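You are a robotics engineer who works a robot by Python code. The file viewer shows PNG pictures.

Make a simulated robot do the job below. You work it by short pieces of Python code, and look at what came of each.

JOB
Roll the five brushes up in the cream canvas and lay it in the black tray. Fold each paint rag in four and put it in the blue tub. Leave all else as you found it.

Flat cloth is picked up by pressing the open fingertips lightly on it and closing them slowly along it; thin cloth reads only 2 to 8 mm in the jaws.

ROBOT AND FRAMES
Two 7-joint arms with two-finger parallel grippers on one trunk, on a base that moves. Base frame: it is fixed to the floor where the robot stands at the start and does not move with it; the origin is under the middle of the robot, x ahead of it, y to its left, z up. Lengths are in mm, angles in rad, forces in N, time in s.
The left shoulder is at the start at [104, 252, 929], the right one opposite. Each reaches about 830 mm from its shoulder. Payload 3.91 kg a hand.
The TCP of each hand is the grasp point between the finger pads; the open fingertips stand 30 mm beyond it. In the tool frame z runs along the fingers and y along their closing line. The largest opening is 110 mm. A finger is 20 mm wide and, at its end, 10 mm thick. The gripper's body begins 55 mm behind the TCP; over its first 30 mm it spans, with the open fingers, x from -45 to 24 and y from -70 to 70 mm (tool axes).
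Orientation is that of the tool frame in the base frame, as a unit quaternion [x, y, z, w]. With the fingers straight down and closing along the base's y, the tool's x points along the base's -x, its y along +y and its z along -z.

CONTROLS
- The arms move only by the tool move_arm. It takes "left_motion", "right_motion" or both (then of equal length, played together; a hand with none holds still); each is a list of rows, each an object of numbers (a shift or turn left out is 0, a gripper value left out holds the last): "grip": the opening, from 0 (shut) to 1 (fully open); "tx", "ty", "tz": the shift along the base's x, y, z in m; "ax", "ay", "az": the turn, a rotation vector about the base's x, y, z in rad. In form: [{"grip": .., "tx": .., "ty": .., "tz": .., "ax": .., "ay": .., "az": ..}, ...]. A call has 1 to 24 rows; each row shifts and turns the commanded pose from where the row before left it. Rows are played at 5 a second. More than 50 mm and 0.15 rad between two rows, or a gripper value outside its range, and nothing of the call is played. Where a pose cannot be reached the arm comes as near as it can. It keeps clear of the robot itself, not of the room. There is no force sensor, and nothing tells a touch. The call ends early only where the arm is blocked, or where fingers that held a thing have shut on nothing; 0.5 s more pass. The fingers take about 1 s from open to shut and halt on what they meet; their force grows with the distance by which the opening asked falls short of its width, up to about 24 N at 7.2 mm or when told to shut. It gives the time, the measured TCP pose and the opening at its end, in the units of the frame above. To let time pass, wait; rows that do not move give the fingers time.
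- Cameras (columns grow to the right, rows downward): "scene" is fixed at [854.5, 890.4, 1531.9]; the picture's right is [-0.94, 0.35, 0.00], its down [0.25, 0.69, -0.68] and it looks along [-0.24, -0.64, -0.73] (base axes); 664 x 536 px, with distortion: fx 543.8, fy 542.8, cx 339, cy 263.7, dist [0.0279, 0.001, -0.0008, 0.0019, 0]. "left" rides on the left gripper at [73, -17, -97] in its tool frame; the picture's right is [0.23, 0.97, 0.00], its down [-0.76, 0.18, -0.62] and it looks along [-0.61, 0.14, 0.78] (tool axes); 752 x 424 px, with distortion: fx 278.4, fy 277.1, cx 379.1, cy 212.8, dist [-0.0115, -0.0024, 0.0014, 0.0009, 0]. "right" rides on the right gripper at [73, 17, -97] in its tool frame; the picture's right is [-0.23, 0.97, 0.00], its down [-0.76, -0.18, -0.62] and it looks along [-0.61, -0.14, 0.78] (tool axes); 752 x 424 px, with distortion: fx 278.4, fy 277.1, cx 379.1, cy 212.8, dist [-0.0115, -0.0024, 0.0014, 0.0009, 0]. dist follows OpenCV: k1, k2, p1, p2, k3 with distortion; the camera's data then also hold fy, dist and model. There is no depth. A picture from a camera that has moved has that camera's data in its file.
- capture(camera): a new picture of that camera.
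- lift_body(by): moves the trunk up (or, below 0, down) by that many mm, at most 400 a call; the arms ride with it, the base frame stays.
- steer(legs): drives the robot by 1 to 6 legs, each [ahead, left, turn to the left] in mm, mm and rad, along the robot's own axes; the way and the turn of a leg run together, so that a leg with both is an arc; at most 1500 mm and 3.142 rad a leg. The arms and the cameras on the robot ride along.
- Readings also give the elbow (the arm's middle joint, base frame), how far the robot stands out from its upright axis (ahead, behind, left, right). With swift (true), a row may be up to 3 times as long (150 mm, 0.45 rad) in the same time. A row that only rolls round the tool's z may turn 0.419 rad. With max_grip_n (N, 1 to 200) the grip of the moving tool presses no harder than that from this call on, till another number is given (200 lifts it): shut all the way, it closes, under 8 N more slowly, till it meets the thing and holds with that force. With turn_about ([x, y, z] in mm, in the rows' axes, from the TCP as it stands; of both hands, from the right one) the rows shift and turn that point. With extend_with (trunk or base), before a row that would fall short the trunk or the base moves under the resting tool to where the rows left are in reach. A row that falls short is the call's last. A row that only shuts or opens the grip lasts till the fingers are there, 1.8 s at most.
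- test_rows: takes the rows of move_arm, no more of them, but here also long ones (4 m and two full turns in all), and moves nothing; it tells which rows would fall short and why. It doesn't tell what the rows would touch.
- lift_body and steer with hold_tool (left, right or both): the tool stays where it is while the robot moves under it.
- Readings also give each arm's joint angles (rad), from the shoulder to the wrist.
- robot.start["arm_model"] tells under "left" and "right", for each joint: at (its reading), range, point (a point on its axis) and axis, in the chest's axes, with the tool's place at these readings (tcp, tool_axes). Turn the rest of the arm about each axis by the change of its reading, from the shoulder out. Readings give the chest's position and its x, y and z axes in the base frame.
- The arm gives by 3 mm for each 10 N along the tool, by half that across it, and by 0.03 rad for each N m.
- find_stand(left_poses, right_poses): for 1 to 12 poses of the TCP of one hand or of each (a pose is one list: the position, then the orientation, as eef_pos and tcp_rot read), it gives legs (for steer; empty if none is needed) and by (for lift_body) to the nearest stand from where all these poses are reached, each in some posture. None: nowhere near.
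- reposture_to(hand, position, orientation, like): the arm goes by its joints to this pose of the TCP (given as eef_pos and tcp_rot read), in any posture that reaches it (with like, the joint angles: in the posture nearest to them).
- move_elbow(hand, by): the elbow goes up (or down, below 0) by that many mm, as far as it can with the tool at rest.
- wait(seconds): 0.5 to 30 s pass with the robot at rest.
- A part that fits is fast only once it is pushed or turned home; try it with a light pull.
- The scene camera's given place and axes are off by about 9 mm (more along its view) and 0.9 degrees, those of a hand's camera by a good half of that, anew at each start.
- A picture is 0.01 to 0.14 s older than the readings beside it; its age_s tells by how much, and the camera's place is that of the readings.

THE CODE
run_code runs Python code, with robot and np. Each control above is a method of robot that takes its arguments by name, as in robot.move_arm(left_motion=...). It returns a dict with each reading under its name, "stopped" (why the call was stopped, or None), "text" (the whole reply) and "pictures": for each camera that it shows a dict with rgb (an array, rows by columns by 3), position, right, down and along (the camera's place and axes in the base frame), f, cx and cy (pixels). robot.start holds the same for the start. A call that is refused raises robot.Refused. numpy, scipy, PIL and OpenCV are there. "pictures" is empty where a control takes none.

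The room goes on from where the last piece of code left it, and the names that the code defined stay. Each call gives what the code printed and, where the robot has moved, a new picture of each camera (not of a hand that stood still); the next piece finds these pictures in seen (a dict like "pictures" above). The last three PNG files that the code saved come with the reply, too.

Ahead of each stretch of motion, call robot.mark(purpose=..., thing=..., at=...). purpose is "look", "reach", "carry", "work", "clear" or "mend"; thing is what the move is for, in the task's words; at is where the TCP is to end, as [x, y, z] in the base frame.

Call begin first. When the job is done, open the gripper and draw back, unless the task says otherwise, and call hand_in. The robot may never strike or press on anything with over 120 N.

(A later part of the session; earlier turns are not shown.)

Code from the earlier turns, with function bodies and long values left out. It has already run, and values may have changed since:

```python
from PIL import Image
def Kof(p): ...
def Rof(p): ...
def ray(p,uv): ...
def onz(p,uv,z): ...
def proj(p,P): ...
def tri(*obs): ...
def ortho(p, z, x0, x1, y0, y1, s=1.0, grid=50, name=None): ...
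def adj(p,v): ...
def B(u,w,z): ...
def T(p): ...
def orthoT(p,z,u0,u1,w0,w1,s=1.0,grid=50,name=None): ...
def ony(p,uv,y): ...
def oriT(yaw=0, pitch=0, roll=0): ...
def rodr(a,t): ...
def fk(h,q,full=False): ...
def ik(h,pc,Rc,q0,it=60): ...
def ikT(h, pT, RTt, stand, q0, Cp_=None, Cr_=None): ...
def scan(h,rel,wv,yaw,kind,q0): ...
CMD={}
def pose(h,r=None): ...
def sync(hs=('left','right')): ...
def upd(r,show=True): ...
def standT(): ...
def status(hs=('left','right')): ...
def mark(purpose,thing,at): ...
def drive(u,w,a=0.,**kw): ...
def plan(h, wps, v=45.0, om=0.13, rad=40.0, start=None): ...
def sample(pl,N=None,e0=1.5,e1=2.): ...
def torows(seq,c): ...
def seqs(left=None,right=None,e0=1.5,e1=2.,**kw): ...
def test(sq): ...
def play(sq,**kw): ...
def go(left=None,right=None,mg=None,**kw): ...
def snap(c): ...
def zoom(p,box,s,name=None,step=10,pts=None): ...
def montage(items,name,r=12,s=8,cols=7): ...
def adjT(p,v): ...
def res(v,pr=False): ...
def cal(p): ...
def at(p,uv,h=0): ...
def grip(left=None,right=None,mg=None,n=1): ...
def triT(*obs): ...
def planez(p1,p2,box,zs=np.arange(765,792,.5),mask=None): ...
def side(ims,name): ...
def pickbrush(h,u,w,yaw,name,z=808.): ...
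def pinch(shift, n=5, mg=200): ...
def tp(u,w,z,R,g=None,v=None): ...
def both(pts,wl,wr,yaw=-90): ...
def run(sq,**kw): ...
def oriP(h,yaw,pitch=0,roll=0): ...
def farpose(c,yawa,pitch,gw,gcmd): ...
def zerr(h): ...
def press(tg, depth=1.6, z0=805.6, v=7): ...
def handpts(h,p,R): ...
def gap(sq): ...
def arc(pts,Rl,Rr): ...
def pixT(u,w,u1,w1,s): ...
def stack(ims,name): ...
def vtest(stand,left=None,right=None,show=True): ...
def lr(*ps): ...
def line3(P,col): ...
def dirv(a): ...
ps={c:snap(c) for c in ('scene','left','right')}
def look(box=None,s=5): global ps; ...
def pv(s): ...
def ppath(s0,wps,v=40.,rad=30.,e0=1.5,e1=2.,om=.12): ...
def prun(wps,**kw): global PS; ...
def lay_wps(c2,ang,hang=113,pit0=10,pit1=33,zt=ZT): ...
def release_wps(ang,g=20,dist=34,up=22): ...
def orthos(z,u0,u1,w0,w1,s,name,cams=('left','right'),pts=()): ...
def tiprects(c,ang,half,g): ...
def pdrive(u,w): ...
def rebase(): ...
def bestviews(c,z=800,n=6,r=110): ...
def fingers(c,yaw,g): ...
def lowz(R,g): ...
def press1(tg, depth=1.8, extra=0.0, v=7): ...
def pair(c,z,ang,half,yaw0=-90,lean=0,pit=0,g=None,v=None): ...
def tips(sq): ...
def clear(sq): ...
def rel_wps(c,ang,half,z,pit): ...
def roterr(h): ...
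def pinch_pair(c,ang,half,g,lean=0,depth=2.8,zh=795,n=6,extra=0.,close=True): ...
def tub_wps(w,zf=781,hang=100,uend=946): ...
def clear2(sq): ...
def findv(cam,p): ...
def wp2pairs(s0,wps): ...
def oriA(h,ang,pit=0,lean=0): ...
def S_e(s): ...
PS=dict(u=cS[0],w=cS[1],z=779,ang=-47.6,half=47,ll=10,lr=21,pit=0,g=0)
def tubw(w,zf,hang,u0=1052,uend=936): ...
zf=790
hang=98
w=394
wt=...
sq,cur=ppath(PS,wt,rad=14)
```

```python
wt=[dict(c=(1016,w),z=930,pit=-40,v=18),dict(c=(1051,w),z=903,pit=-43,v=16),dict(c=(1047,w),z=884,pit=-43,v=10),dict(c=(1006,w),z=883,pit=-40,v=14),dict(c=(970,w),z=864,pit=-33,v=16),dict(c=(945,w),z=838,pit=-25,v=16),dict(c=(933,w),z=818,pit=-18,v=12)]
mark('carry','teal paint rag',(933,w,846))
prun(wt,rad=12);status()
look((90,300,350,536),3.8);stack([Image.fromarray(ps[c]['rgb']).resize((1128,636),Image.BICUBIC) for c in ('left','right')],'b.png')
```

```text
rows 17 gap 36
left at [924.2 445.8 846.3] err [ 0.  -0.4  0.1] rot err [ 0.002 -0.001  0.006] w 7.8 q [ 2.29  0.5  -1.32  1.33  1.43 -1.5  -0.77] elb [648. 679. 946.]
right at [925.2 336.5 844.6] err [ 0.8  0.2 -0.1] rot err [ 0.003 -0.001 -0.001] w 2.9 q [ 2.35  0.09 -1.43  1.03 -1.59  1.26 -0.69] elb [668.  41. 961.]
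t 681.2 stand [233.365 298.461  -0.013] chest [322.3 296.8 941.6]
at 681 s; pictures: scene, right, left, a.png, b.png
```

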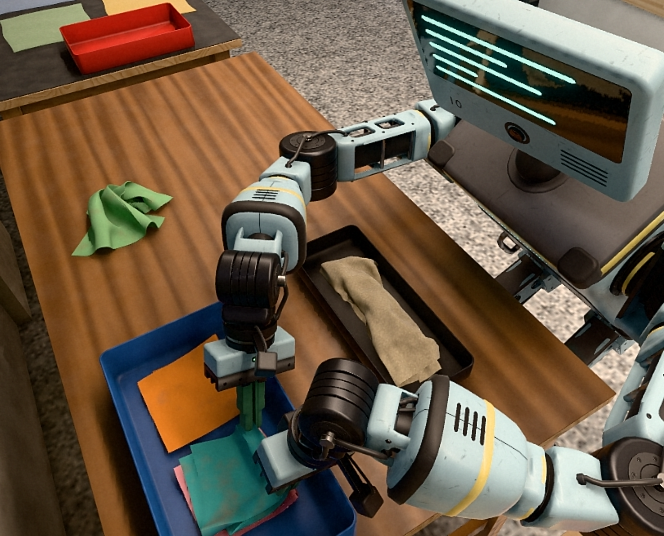

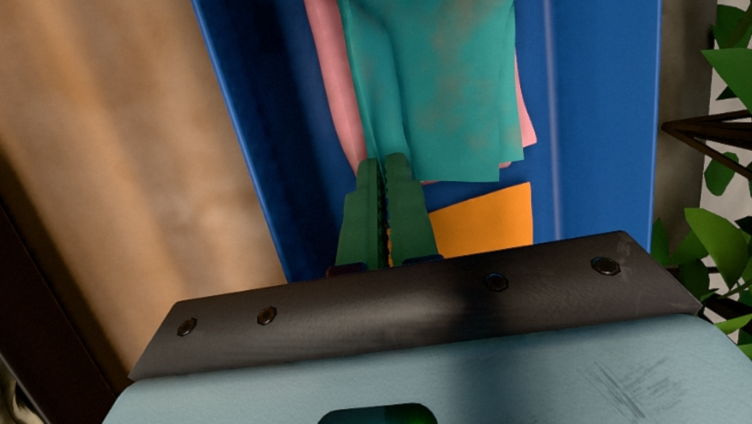

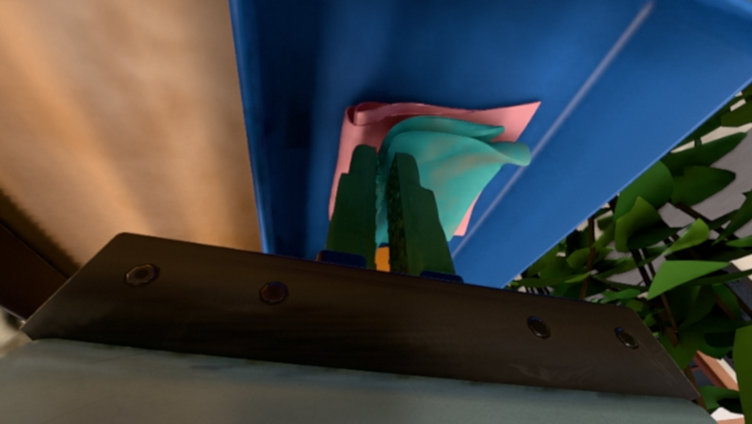

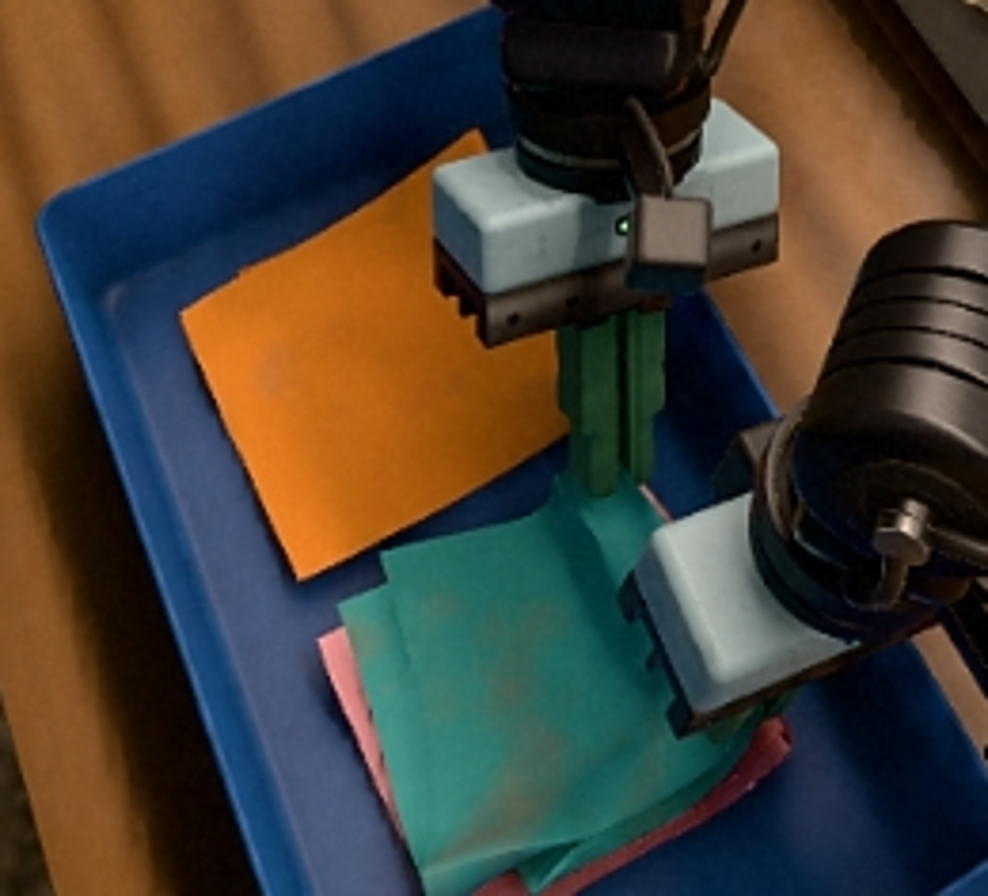

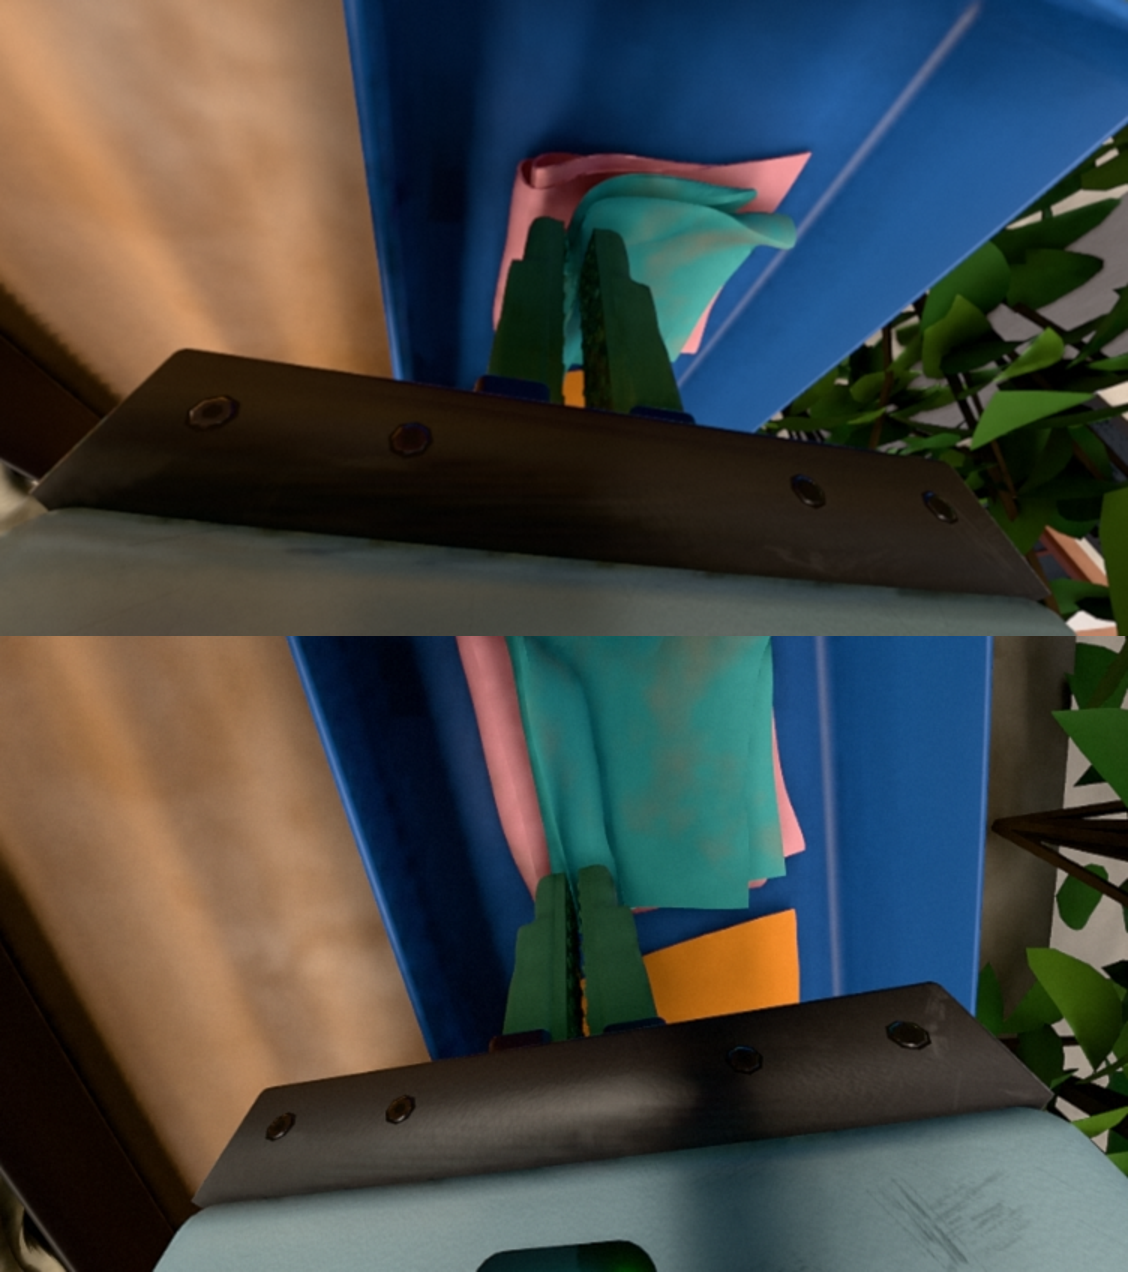

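```python
wr=[dict(c=(930,w),z=812,pit=-14,v=5),dict(g=24,z=812,pit=-10,v=2),dict(c=(918,w),z=824,half=52,pit=-4,v=10),dict(c=(920,w),z=858,half=57,pit=-4,v=22),dict(c=(850,360),z=920,half=82,ll=4,lr=10,pit=-10,g=44,v=36)]
sq,cur=ppath(PS,wr,rad=12);print(len(sq['left']),clear2(sq),test(sq))
mark('clear','teal paint rag',(850,360,950))
prun(wr,rad=12);status()
look((90,300,350,536),3.8);stack([Image.fromarray(ps[c]['rgb']).resize((1128,636),Image.BICUBIC) for c in ('left','right')],'b.png')
```

```text
12 {'left': 14, 'right': 14} every row is in reach
rows 12 gap 36
left at [845.3 443.8 949.9] err [ 0.3 -0.3  0.4] rot err [ 0.004 -0.004 -0.003] w 44.9 q [ 2.51  0.49 -1.31  1.42  1.64 -1.82 -0.61] elb [ 637.  677. 1012.]
right at [845.3 272.9 949.3] err [0.4 0.1 0.2] rot err [ 0.005 -0.002  0.   ] w 45.1 q [ 2.55  0.22 -1.38  1.24 -1.44  1.66 -0.52] elb [ 650.   -2. 1029.]
t 684.3 stand [233.365 298.461  -0.013] chest [322.1 296.8 942. ]
at 684 s; pictures: scene, right, left, a.png, b.png
```

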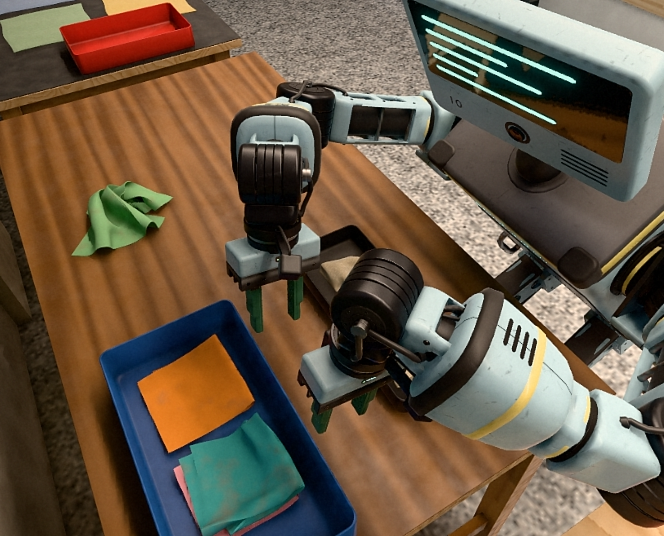

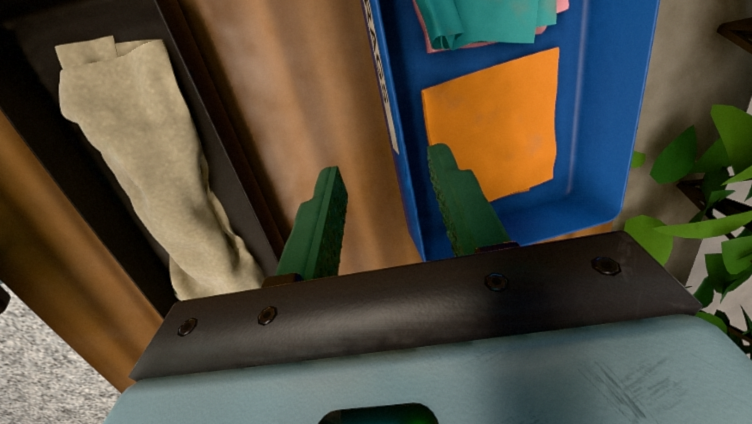

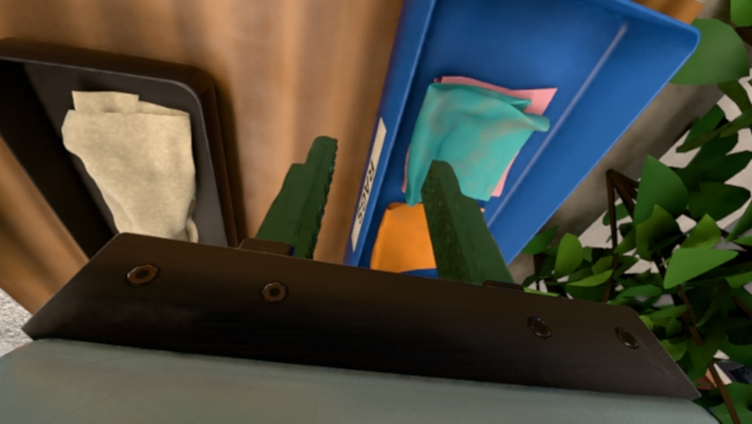

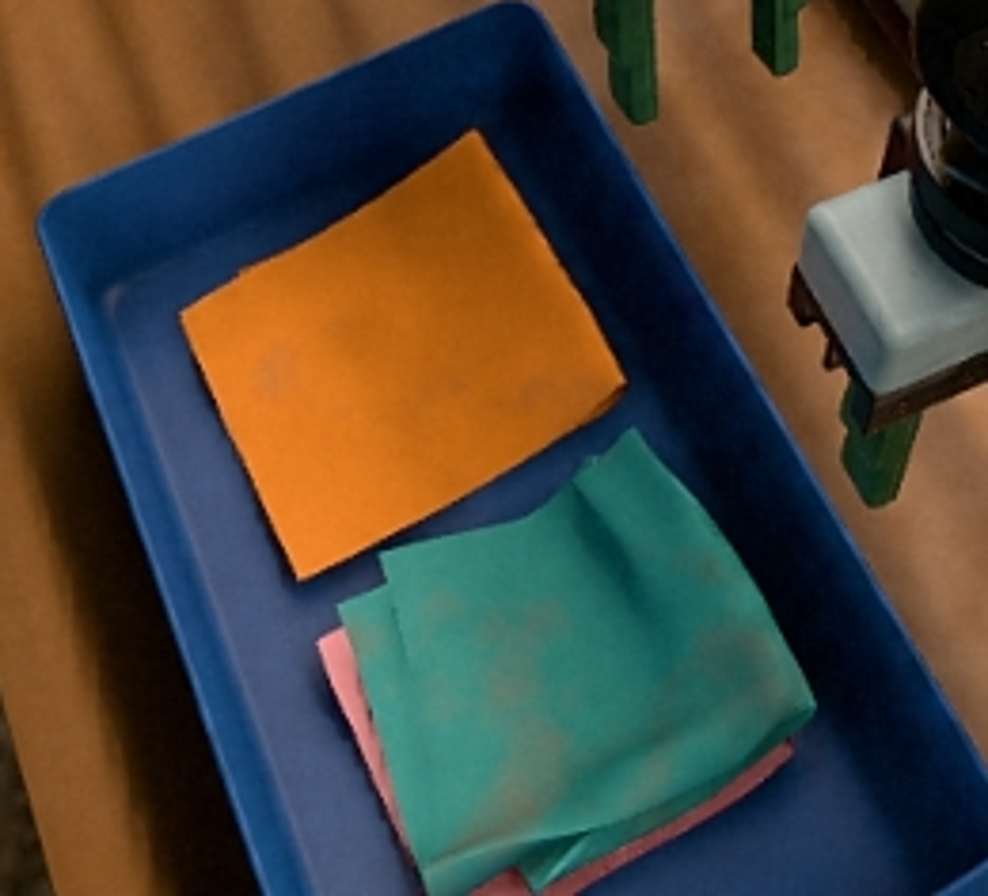

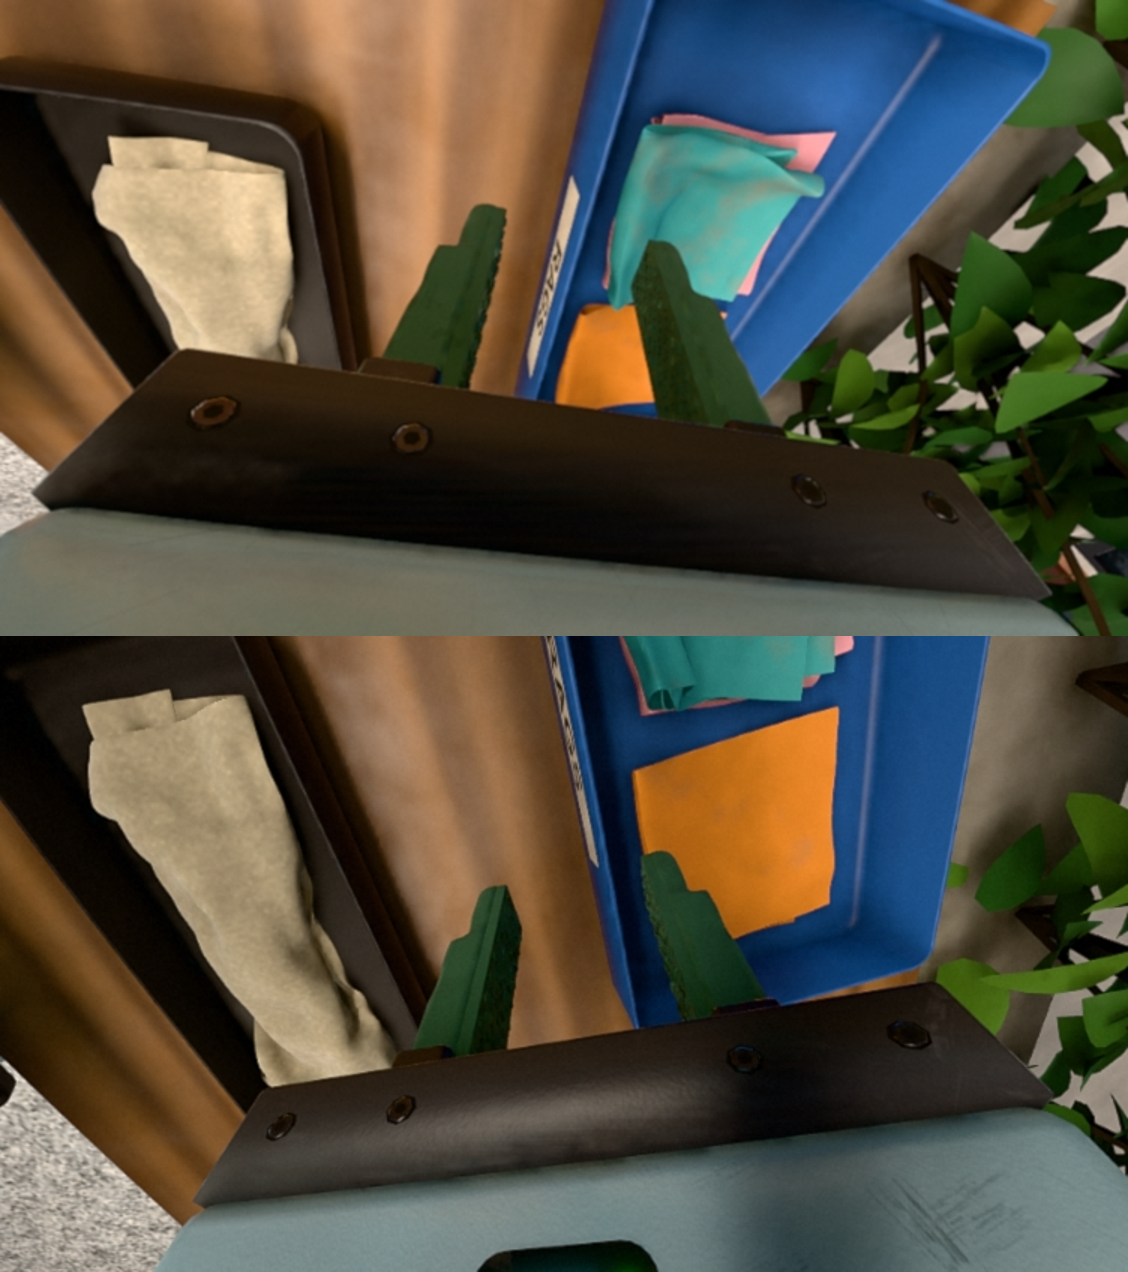

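```python
side([zoom(ps['left'],(390,65,570,225),4.4,step=10),zoom(ps['right'],(400,0,580,160),4.4,step=10)],'b.png')
zoom(ps['scene'],(160,400,320,536),7,'a.png',step=10)
```

```text
at 684 s; pictures: b.png, a.png
```

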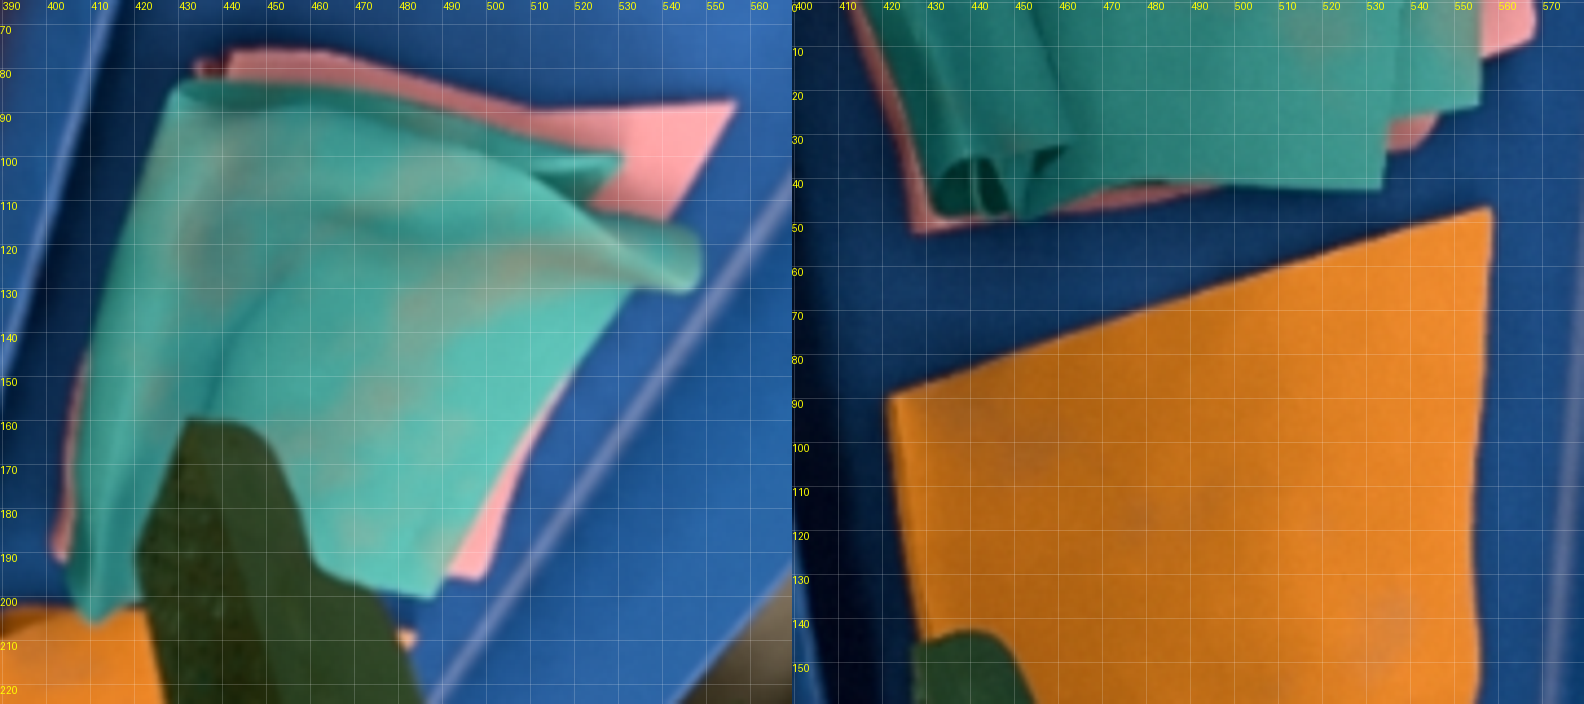

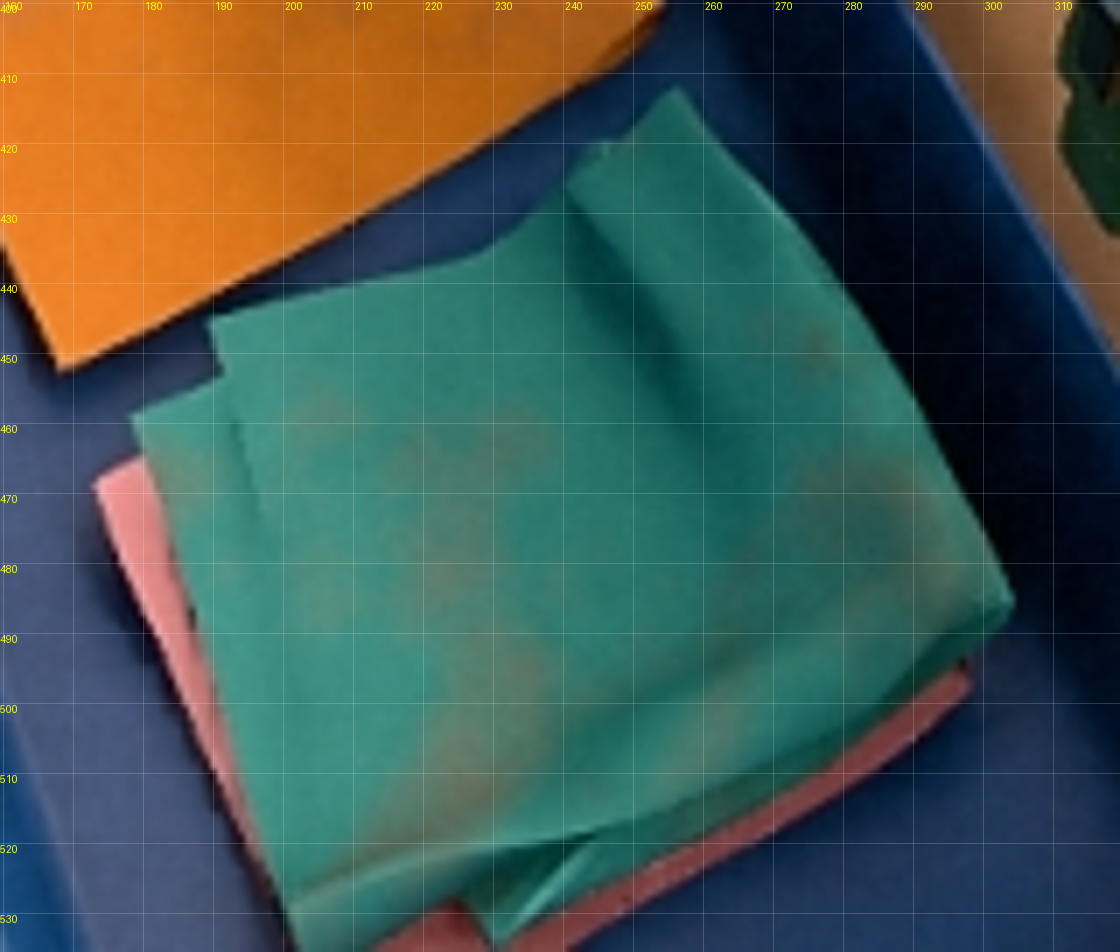

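```python
S_=ps['scene'];Lp=ps['left'];Rp_=ps['right']
print('top corner',triT((S_,(189,444.5)),(Rp_,(533,42))))
print('2nd corner',triT((S_,(178,458.5)),(Rp_,(555,23))))
print('fold right top',triT((S_,(256,412)),(Lp,(411,206))))
print('ruck',triT((S_,(240.5,426)),(Rp_,(462,32))))
print('centre corner',triT((S_,(304,485)),(Lp,(428,86))))
print('tube end top',triT((S_,(200.5,529)),(Lp,(546,130))))
print('tube end bottom',triT((S_,(230.5,534)),(Lp,(531,101))))
print('pink',triT((S_,(172.5,469)),(Rp_,(567,8))))
```

```text
top corner (array([1018.6,  316.9,  794. ]), [0.6, 0.6])
2nd corner (array([1038.8,  327.9,  794.1]), [0.2, 0.2])
fold right top (array([921.6, 339.7, 831.4]), [0.5, 0.5])
ruck (array([946.8, 337.7, 810.6]), [0.5, 0.5])
centre corner (array([908.7, 450.9, 802.2]), [1.5, 1.5])
tube end top (array([1044.6,  432.5,  805.6]), [1.5, 1.5])
tube end bottom (array([1015.2,  454.6,  798.3]), [1.6, 1.6])
pink (array([1050.3,  337.3,  793. ]), [0.1, 0.1])
at 684 s; pictures: none, as the robot has not moved
```

```python
Rs=oriA('left',0,-24,4)
L=[tp(960,372,872,oriA('left',0,-20,4),8,36),tp(992,346,815,Rs,3,20)]
Rw=[tp(800,170,930,oriA('right',0,-8,6),44,30)]
sq=seqs(left=L,right=Rw);print(len(sq['left']),gap(sq),clear2(sq),test(sq))
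print(test({'left':[[w_[0],w_[1],3.] for w_ in L+[tp(992,346,796,Rs),tp(1016,349,796,Rs)]],'right':[[Rw[0][0],Rw[0][1],40.]]*4}),lowz(Rs,3)-30*Rs[2,2])
```

```text
9 54 {'left': 29, 'right': 88} every row is in reach
every row is in reach -5.213912014660899
at 684 s; pictures: scene
```

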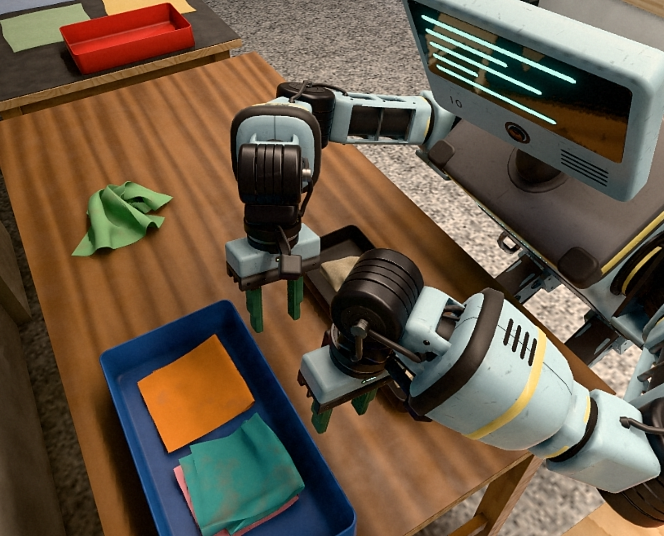

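```python
mark('work','teal paint rag',(992,346,822))
L=[tp(960,372,872,oriA('left',0,-20,4),8,36),tp(992,346,812,Rs,3,22),tp(992,346,795,Rs,3,7)]
run(seqs(left=L,right=Rw,rad=16));status()
look();side([zoom(ps['left'],(230,40,560,260),2.6,step=0),zoom(ps['scene'],(140,370,340,536),3.45,step=0)],'b.png')
```

```text
left at [980.2 347.6 822.6] err [ 0.1 -0.5  0.1] rot err [-0.001  0.001 -0.   ] w 3.2 q [ 2.32  0.14 -1.44  0.94  1.29 -1.38 -0.77] elb [673. 560. 954.]
right at [795.6 167.9 959.5] err [-0.3  1.  -0.1] rot err [ 0.004 -0.003  0.002] w 45.1 q [ 2.58  0.51 -1.36  1.56 -1.36  1.77 -0.48] elb [ 620.  -97. 1031.]
t 686.9 stand [233.365 298.461  -0.013] chest [321.9 296.6 942.6]
at 687 s; pictures: scene, right, left, b.png
```

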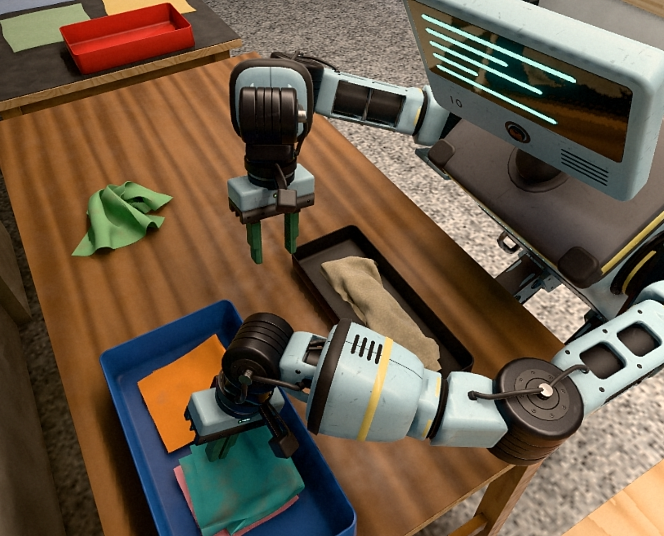

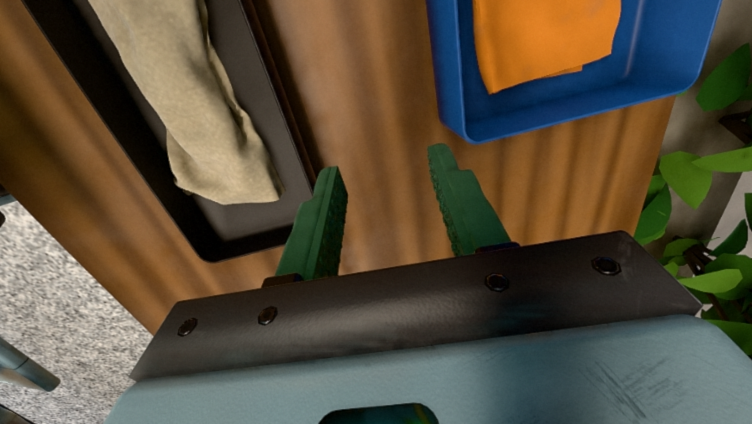

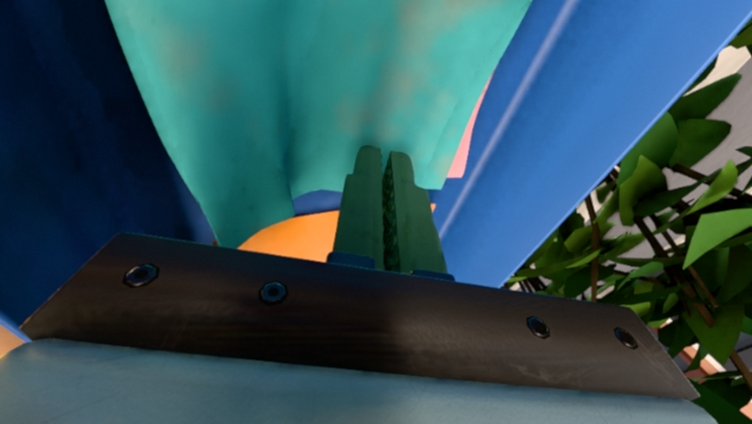

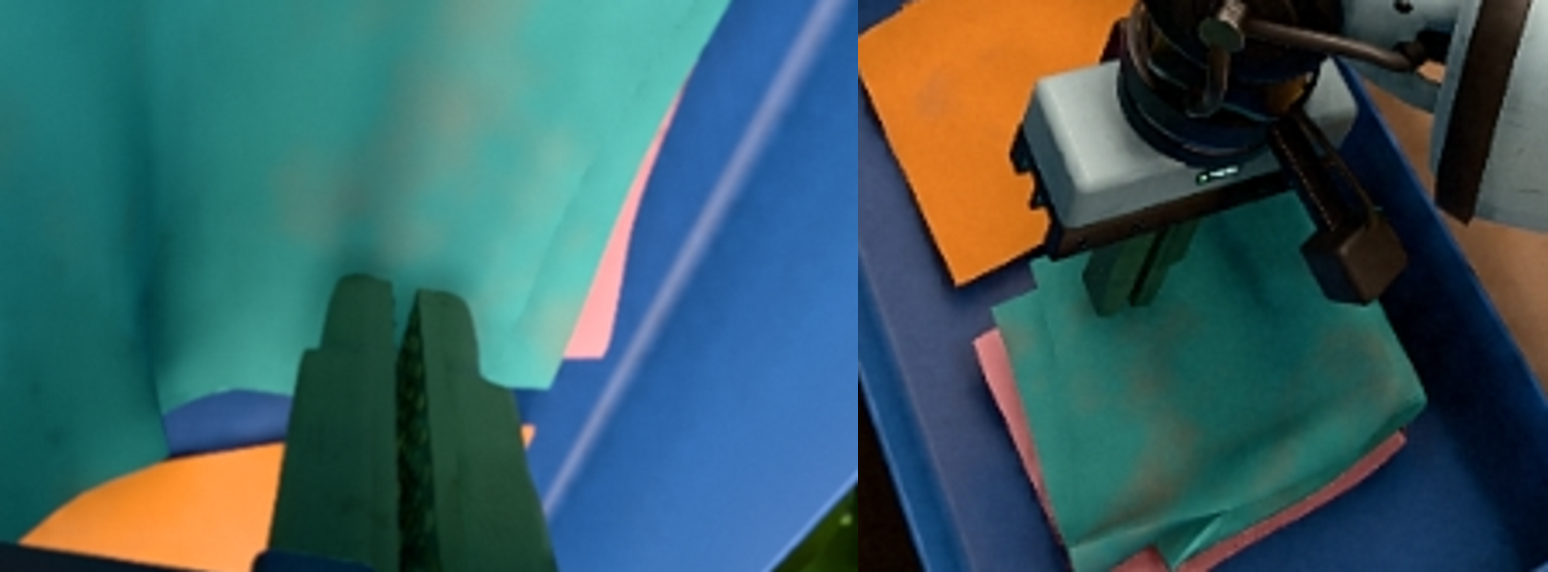

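```python
mark('work','teal paint rag',(1006,350,822))
run(seqs(left=[tp(1006,350,794.2,Rs,3,6)]));status(('left',))
look();side([zoom(ps['left'],(160,40,560,260),2.2,step=0),zoom(ps['scene'],(140,370,340,536),3.45,step=0)],'b.png')
```

```text
left at [994.3 351.6 822.3] err [ 0.2 -0.5  0.6] rot err [-0.001  0.001 -0.   ] w 3.2 q [ 2.32  0.1  -1.44  0.83  1.3  -1.36 -0.84] elb [674. 548. 954.]
t 688.3 stand [233.365 298.461  -0.013] chest [321.8 296.6 942.6]
at 688 s; pictures: scene, left, b.png
```

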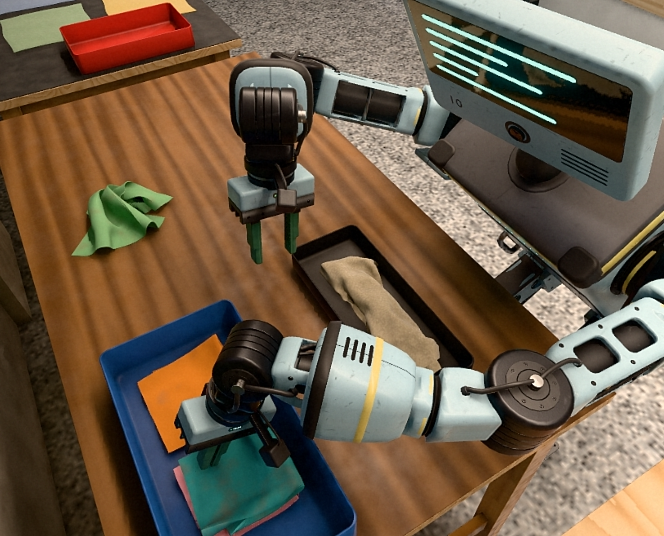

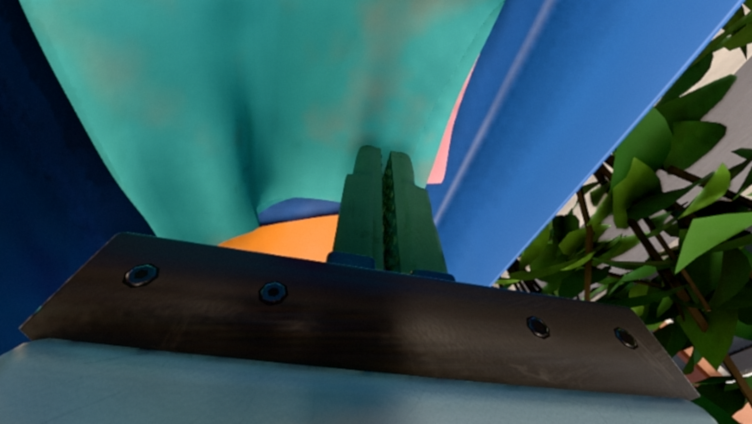

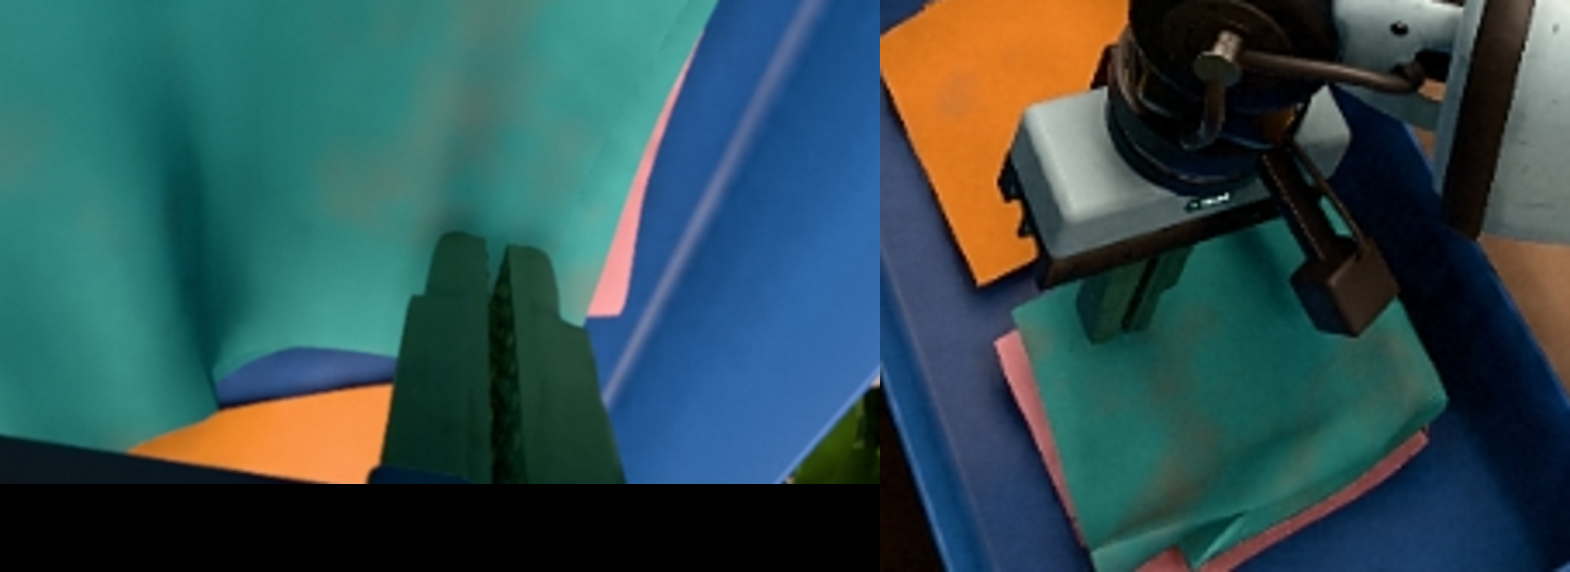

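```python
mark('work','teal paint rag',(1018,354,822))
run(seqs(left=[tp(1018,354,794.0,Rs,3,6)]))
mark('clear','teal paint rag',(850,400,950))
run(seqs(left=[tp(1016,354,815,Rs,3,14),tp(985,365,880,oriA('left',0,-20,4),12,30),tp(850,400,925,oriA('left',0,-10,4),44,40)],rad=25));status(('left',))
look((140,370,340,536),5);side([zoom(ps['left'],(380,20,600,220),4,step=0),zoom(ps['scene'],(140,370,340,536),4,step=0)],'b.png')
```

```text
left at [845.6 401.6 955.5] err [ 0.5 -0.5  1. ] rot err [-0.004 -0.    -0.001] w 44.9 q [ 2.52  0.39 -1.3   1.36  1.63 -1.83 -0.56] elb [ 648.  644. 1017.]
t 692.5 stand [233.365 298.461  -0.013] chest [321.9 296.5 942.2]
at 693 s; pictures: scene, left, a.png, b.png
```

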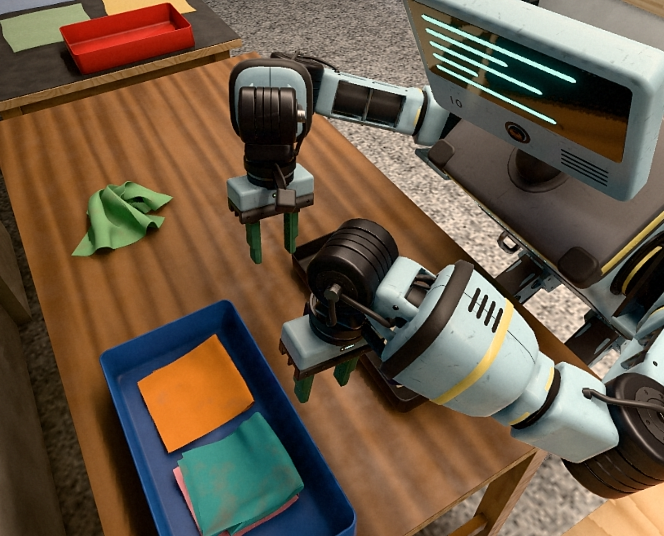

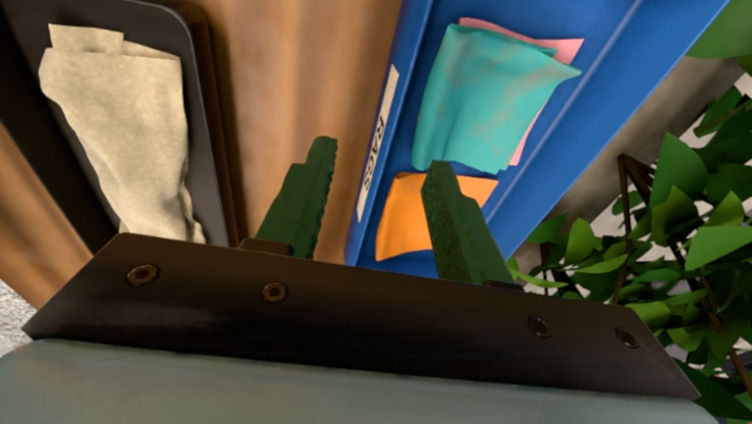

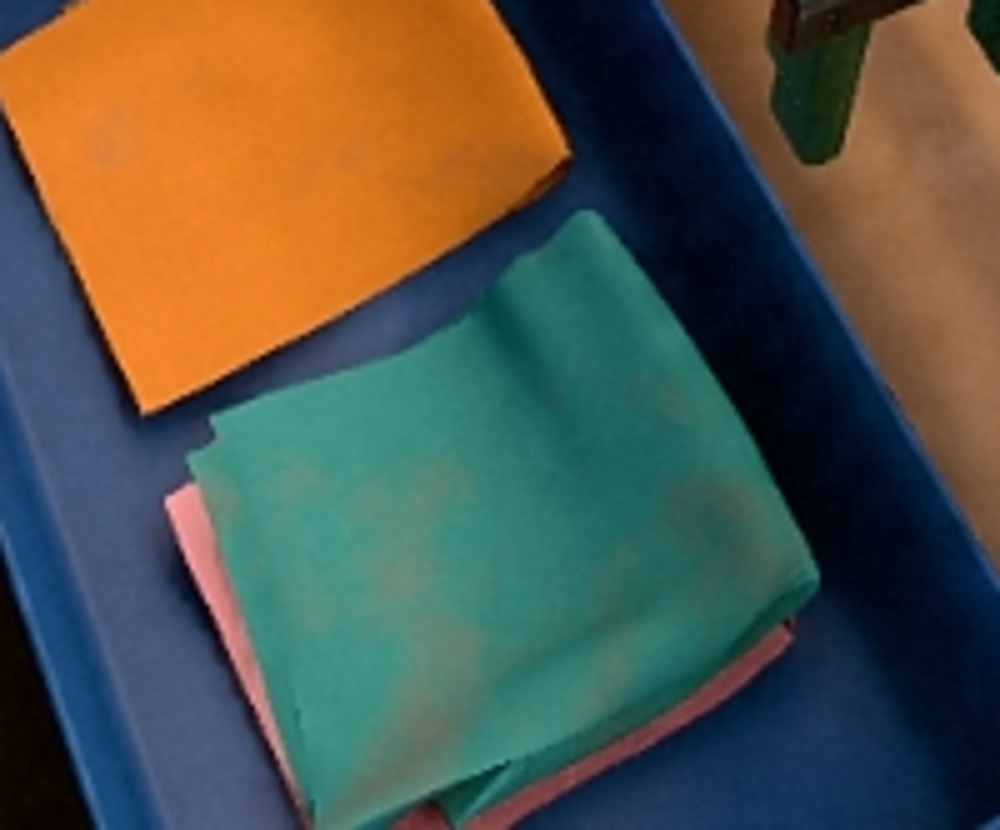

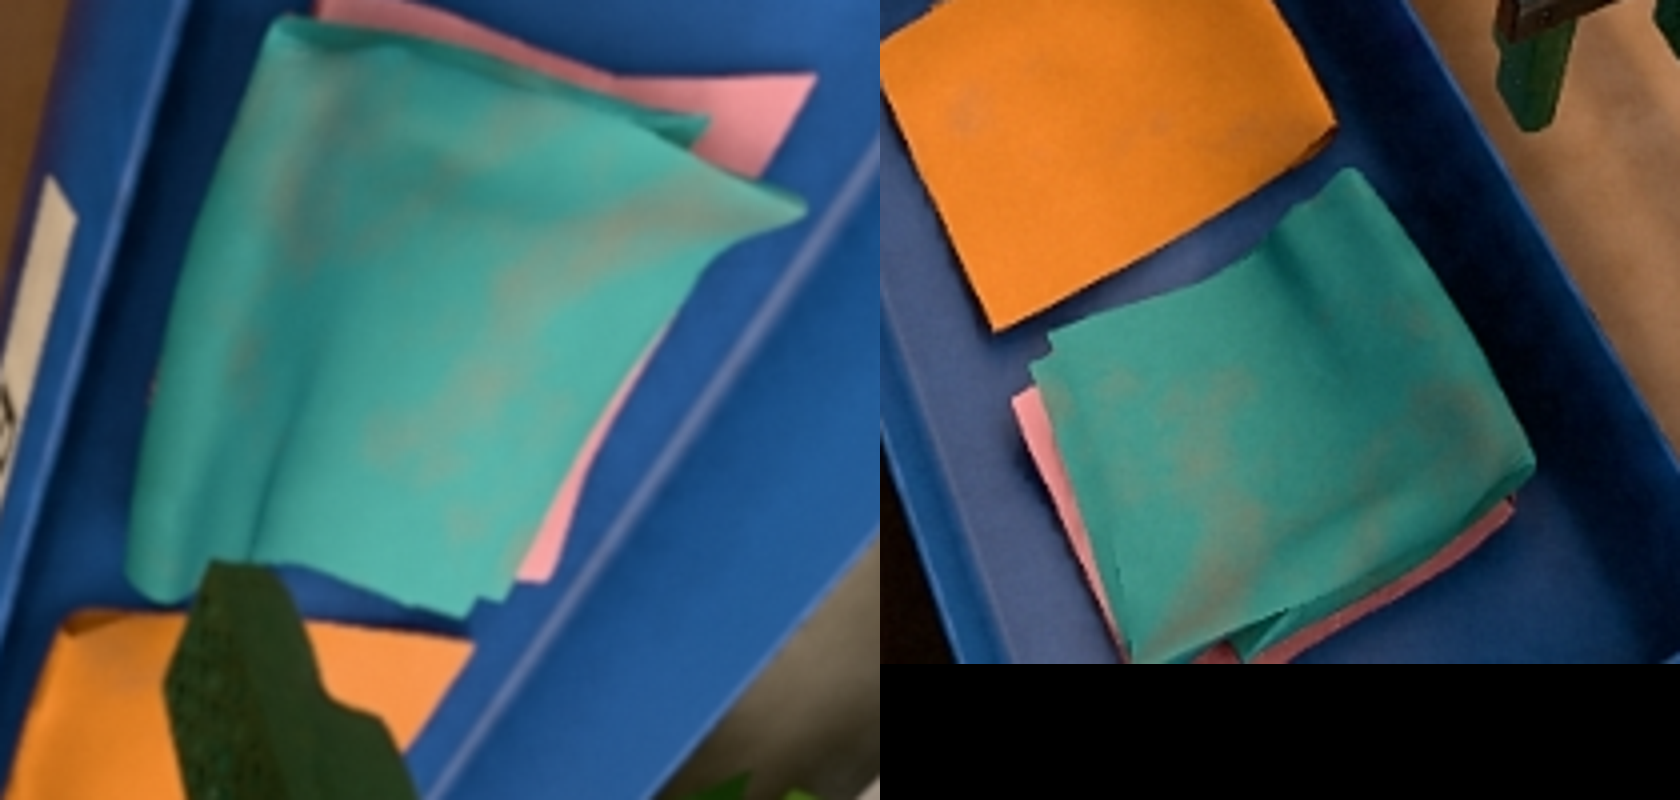

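```python
v1=findv('right',(740.3,-138.5,987.9));v2=findv('left',(838.8,-176.4,867.5));v3=findv('right',(687.5,-293.7,951.9));v4=findv('left',(830.3,-134.5,861.9))
ims=[orthoT(cal(v),783,820,1100,-370,-110,2.9,20) for v in (v2,v3,ps['scene'],v1)]
side(ims[:2],'b.png');side(ims[2:],'c.png')
side([zoom(v2,(430,0,752,210),2.6,step=0),zoom(v3,(570,70,752,260),2.9,step=0)],'a.png')
```

```text
at 693 s; pictures: b.png, c.png, a.png
```

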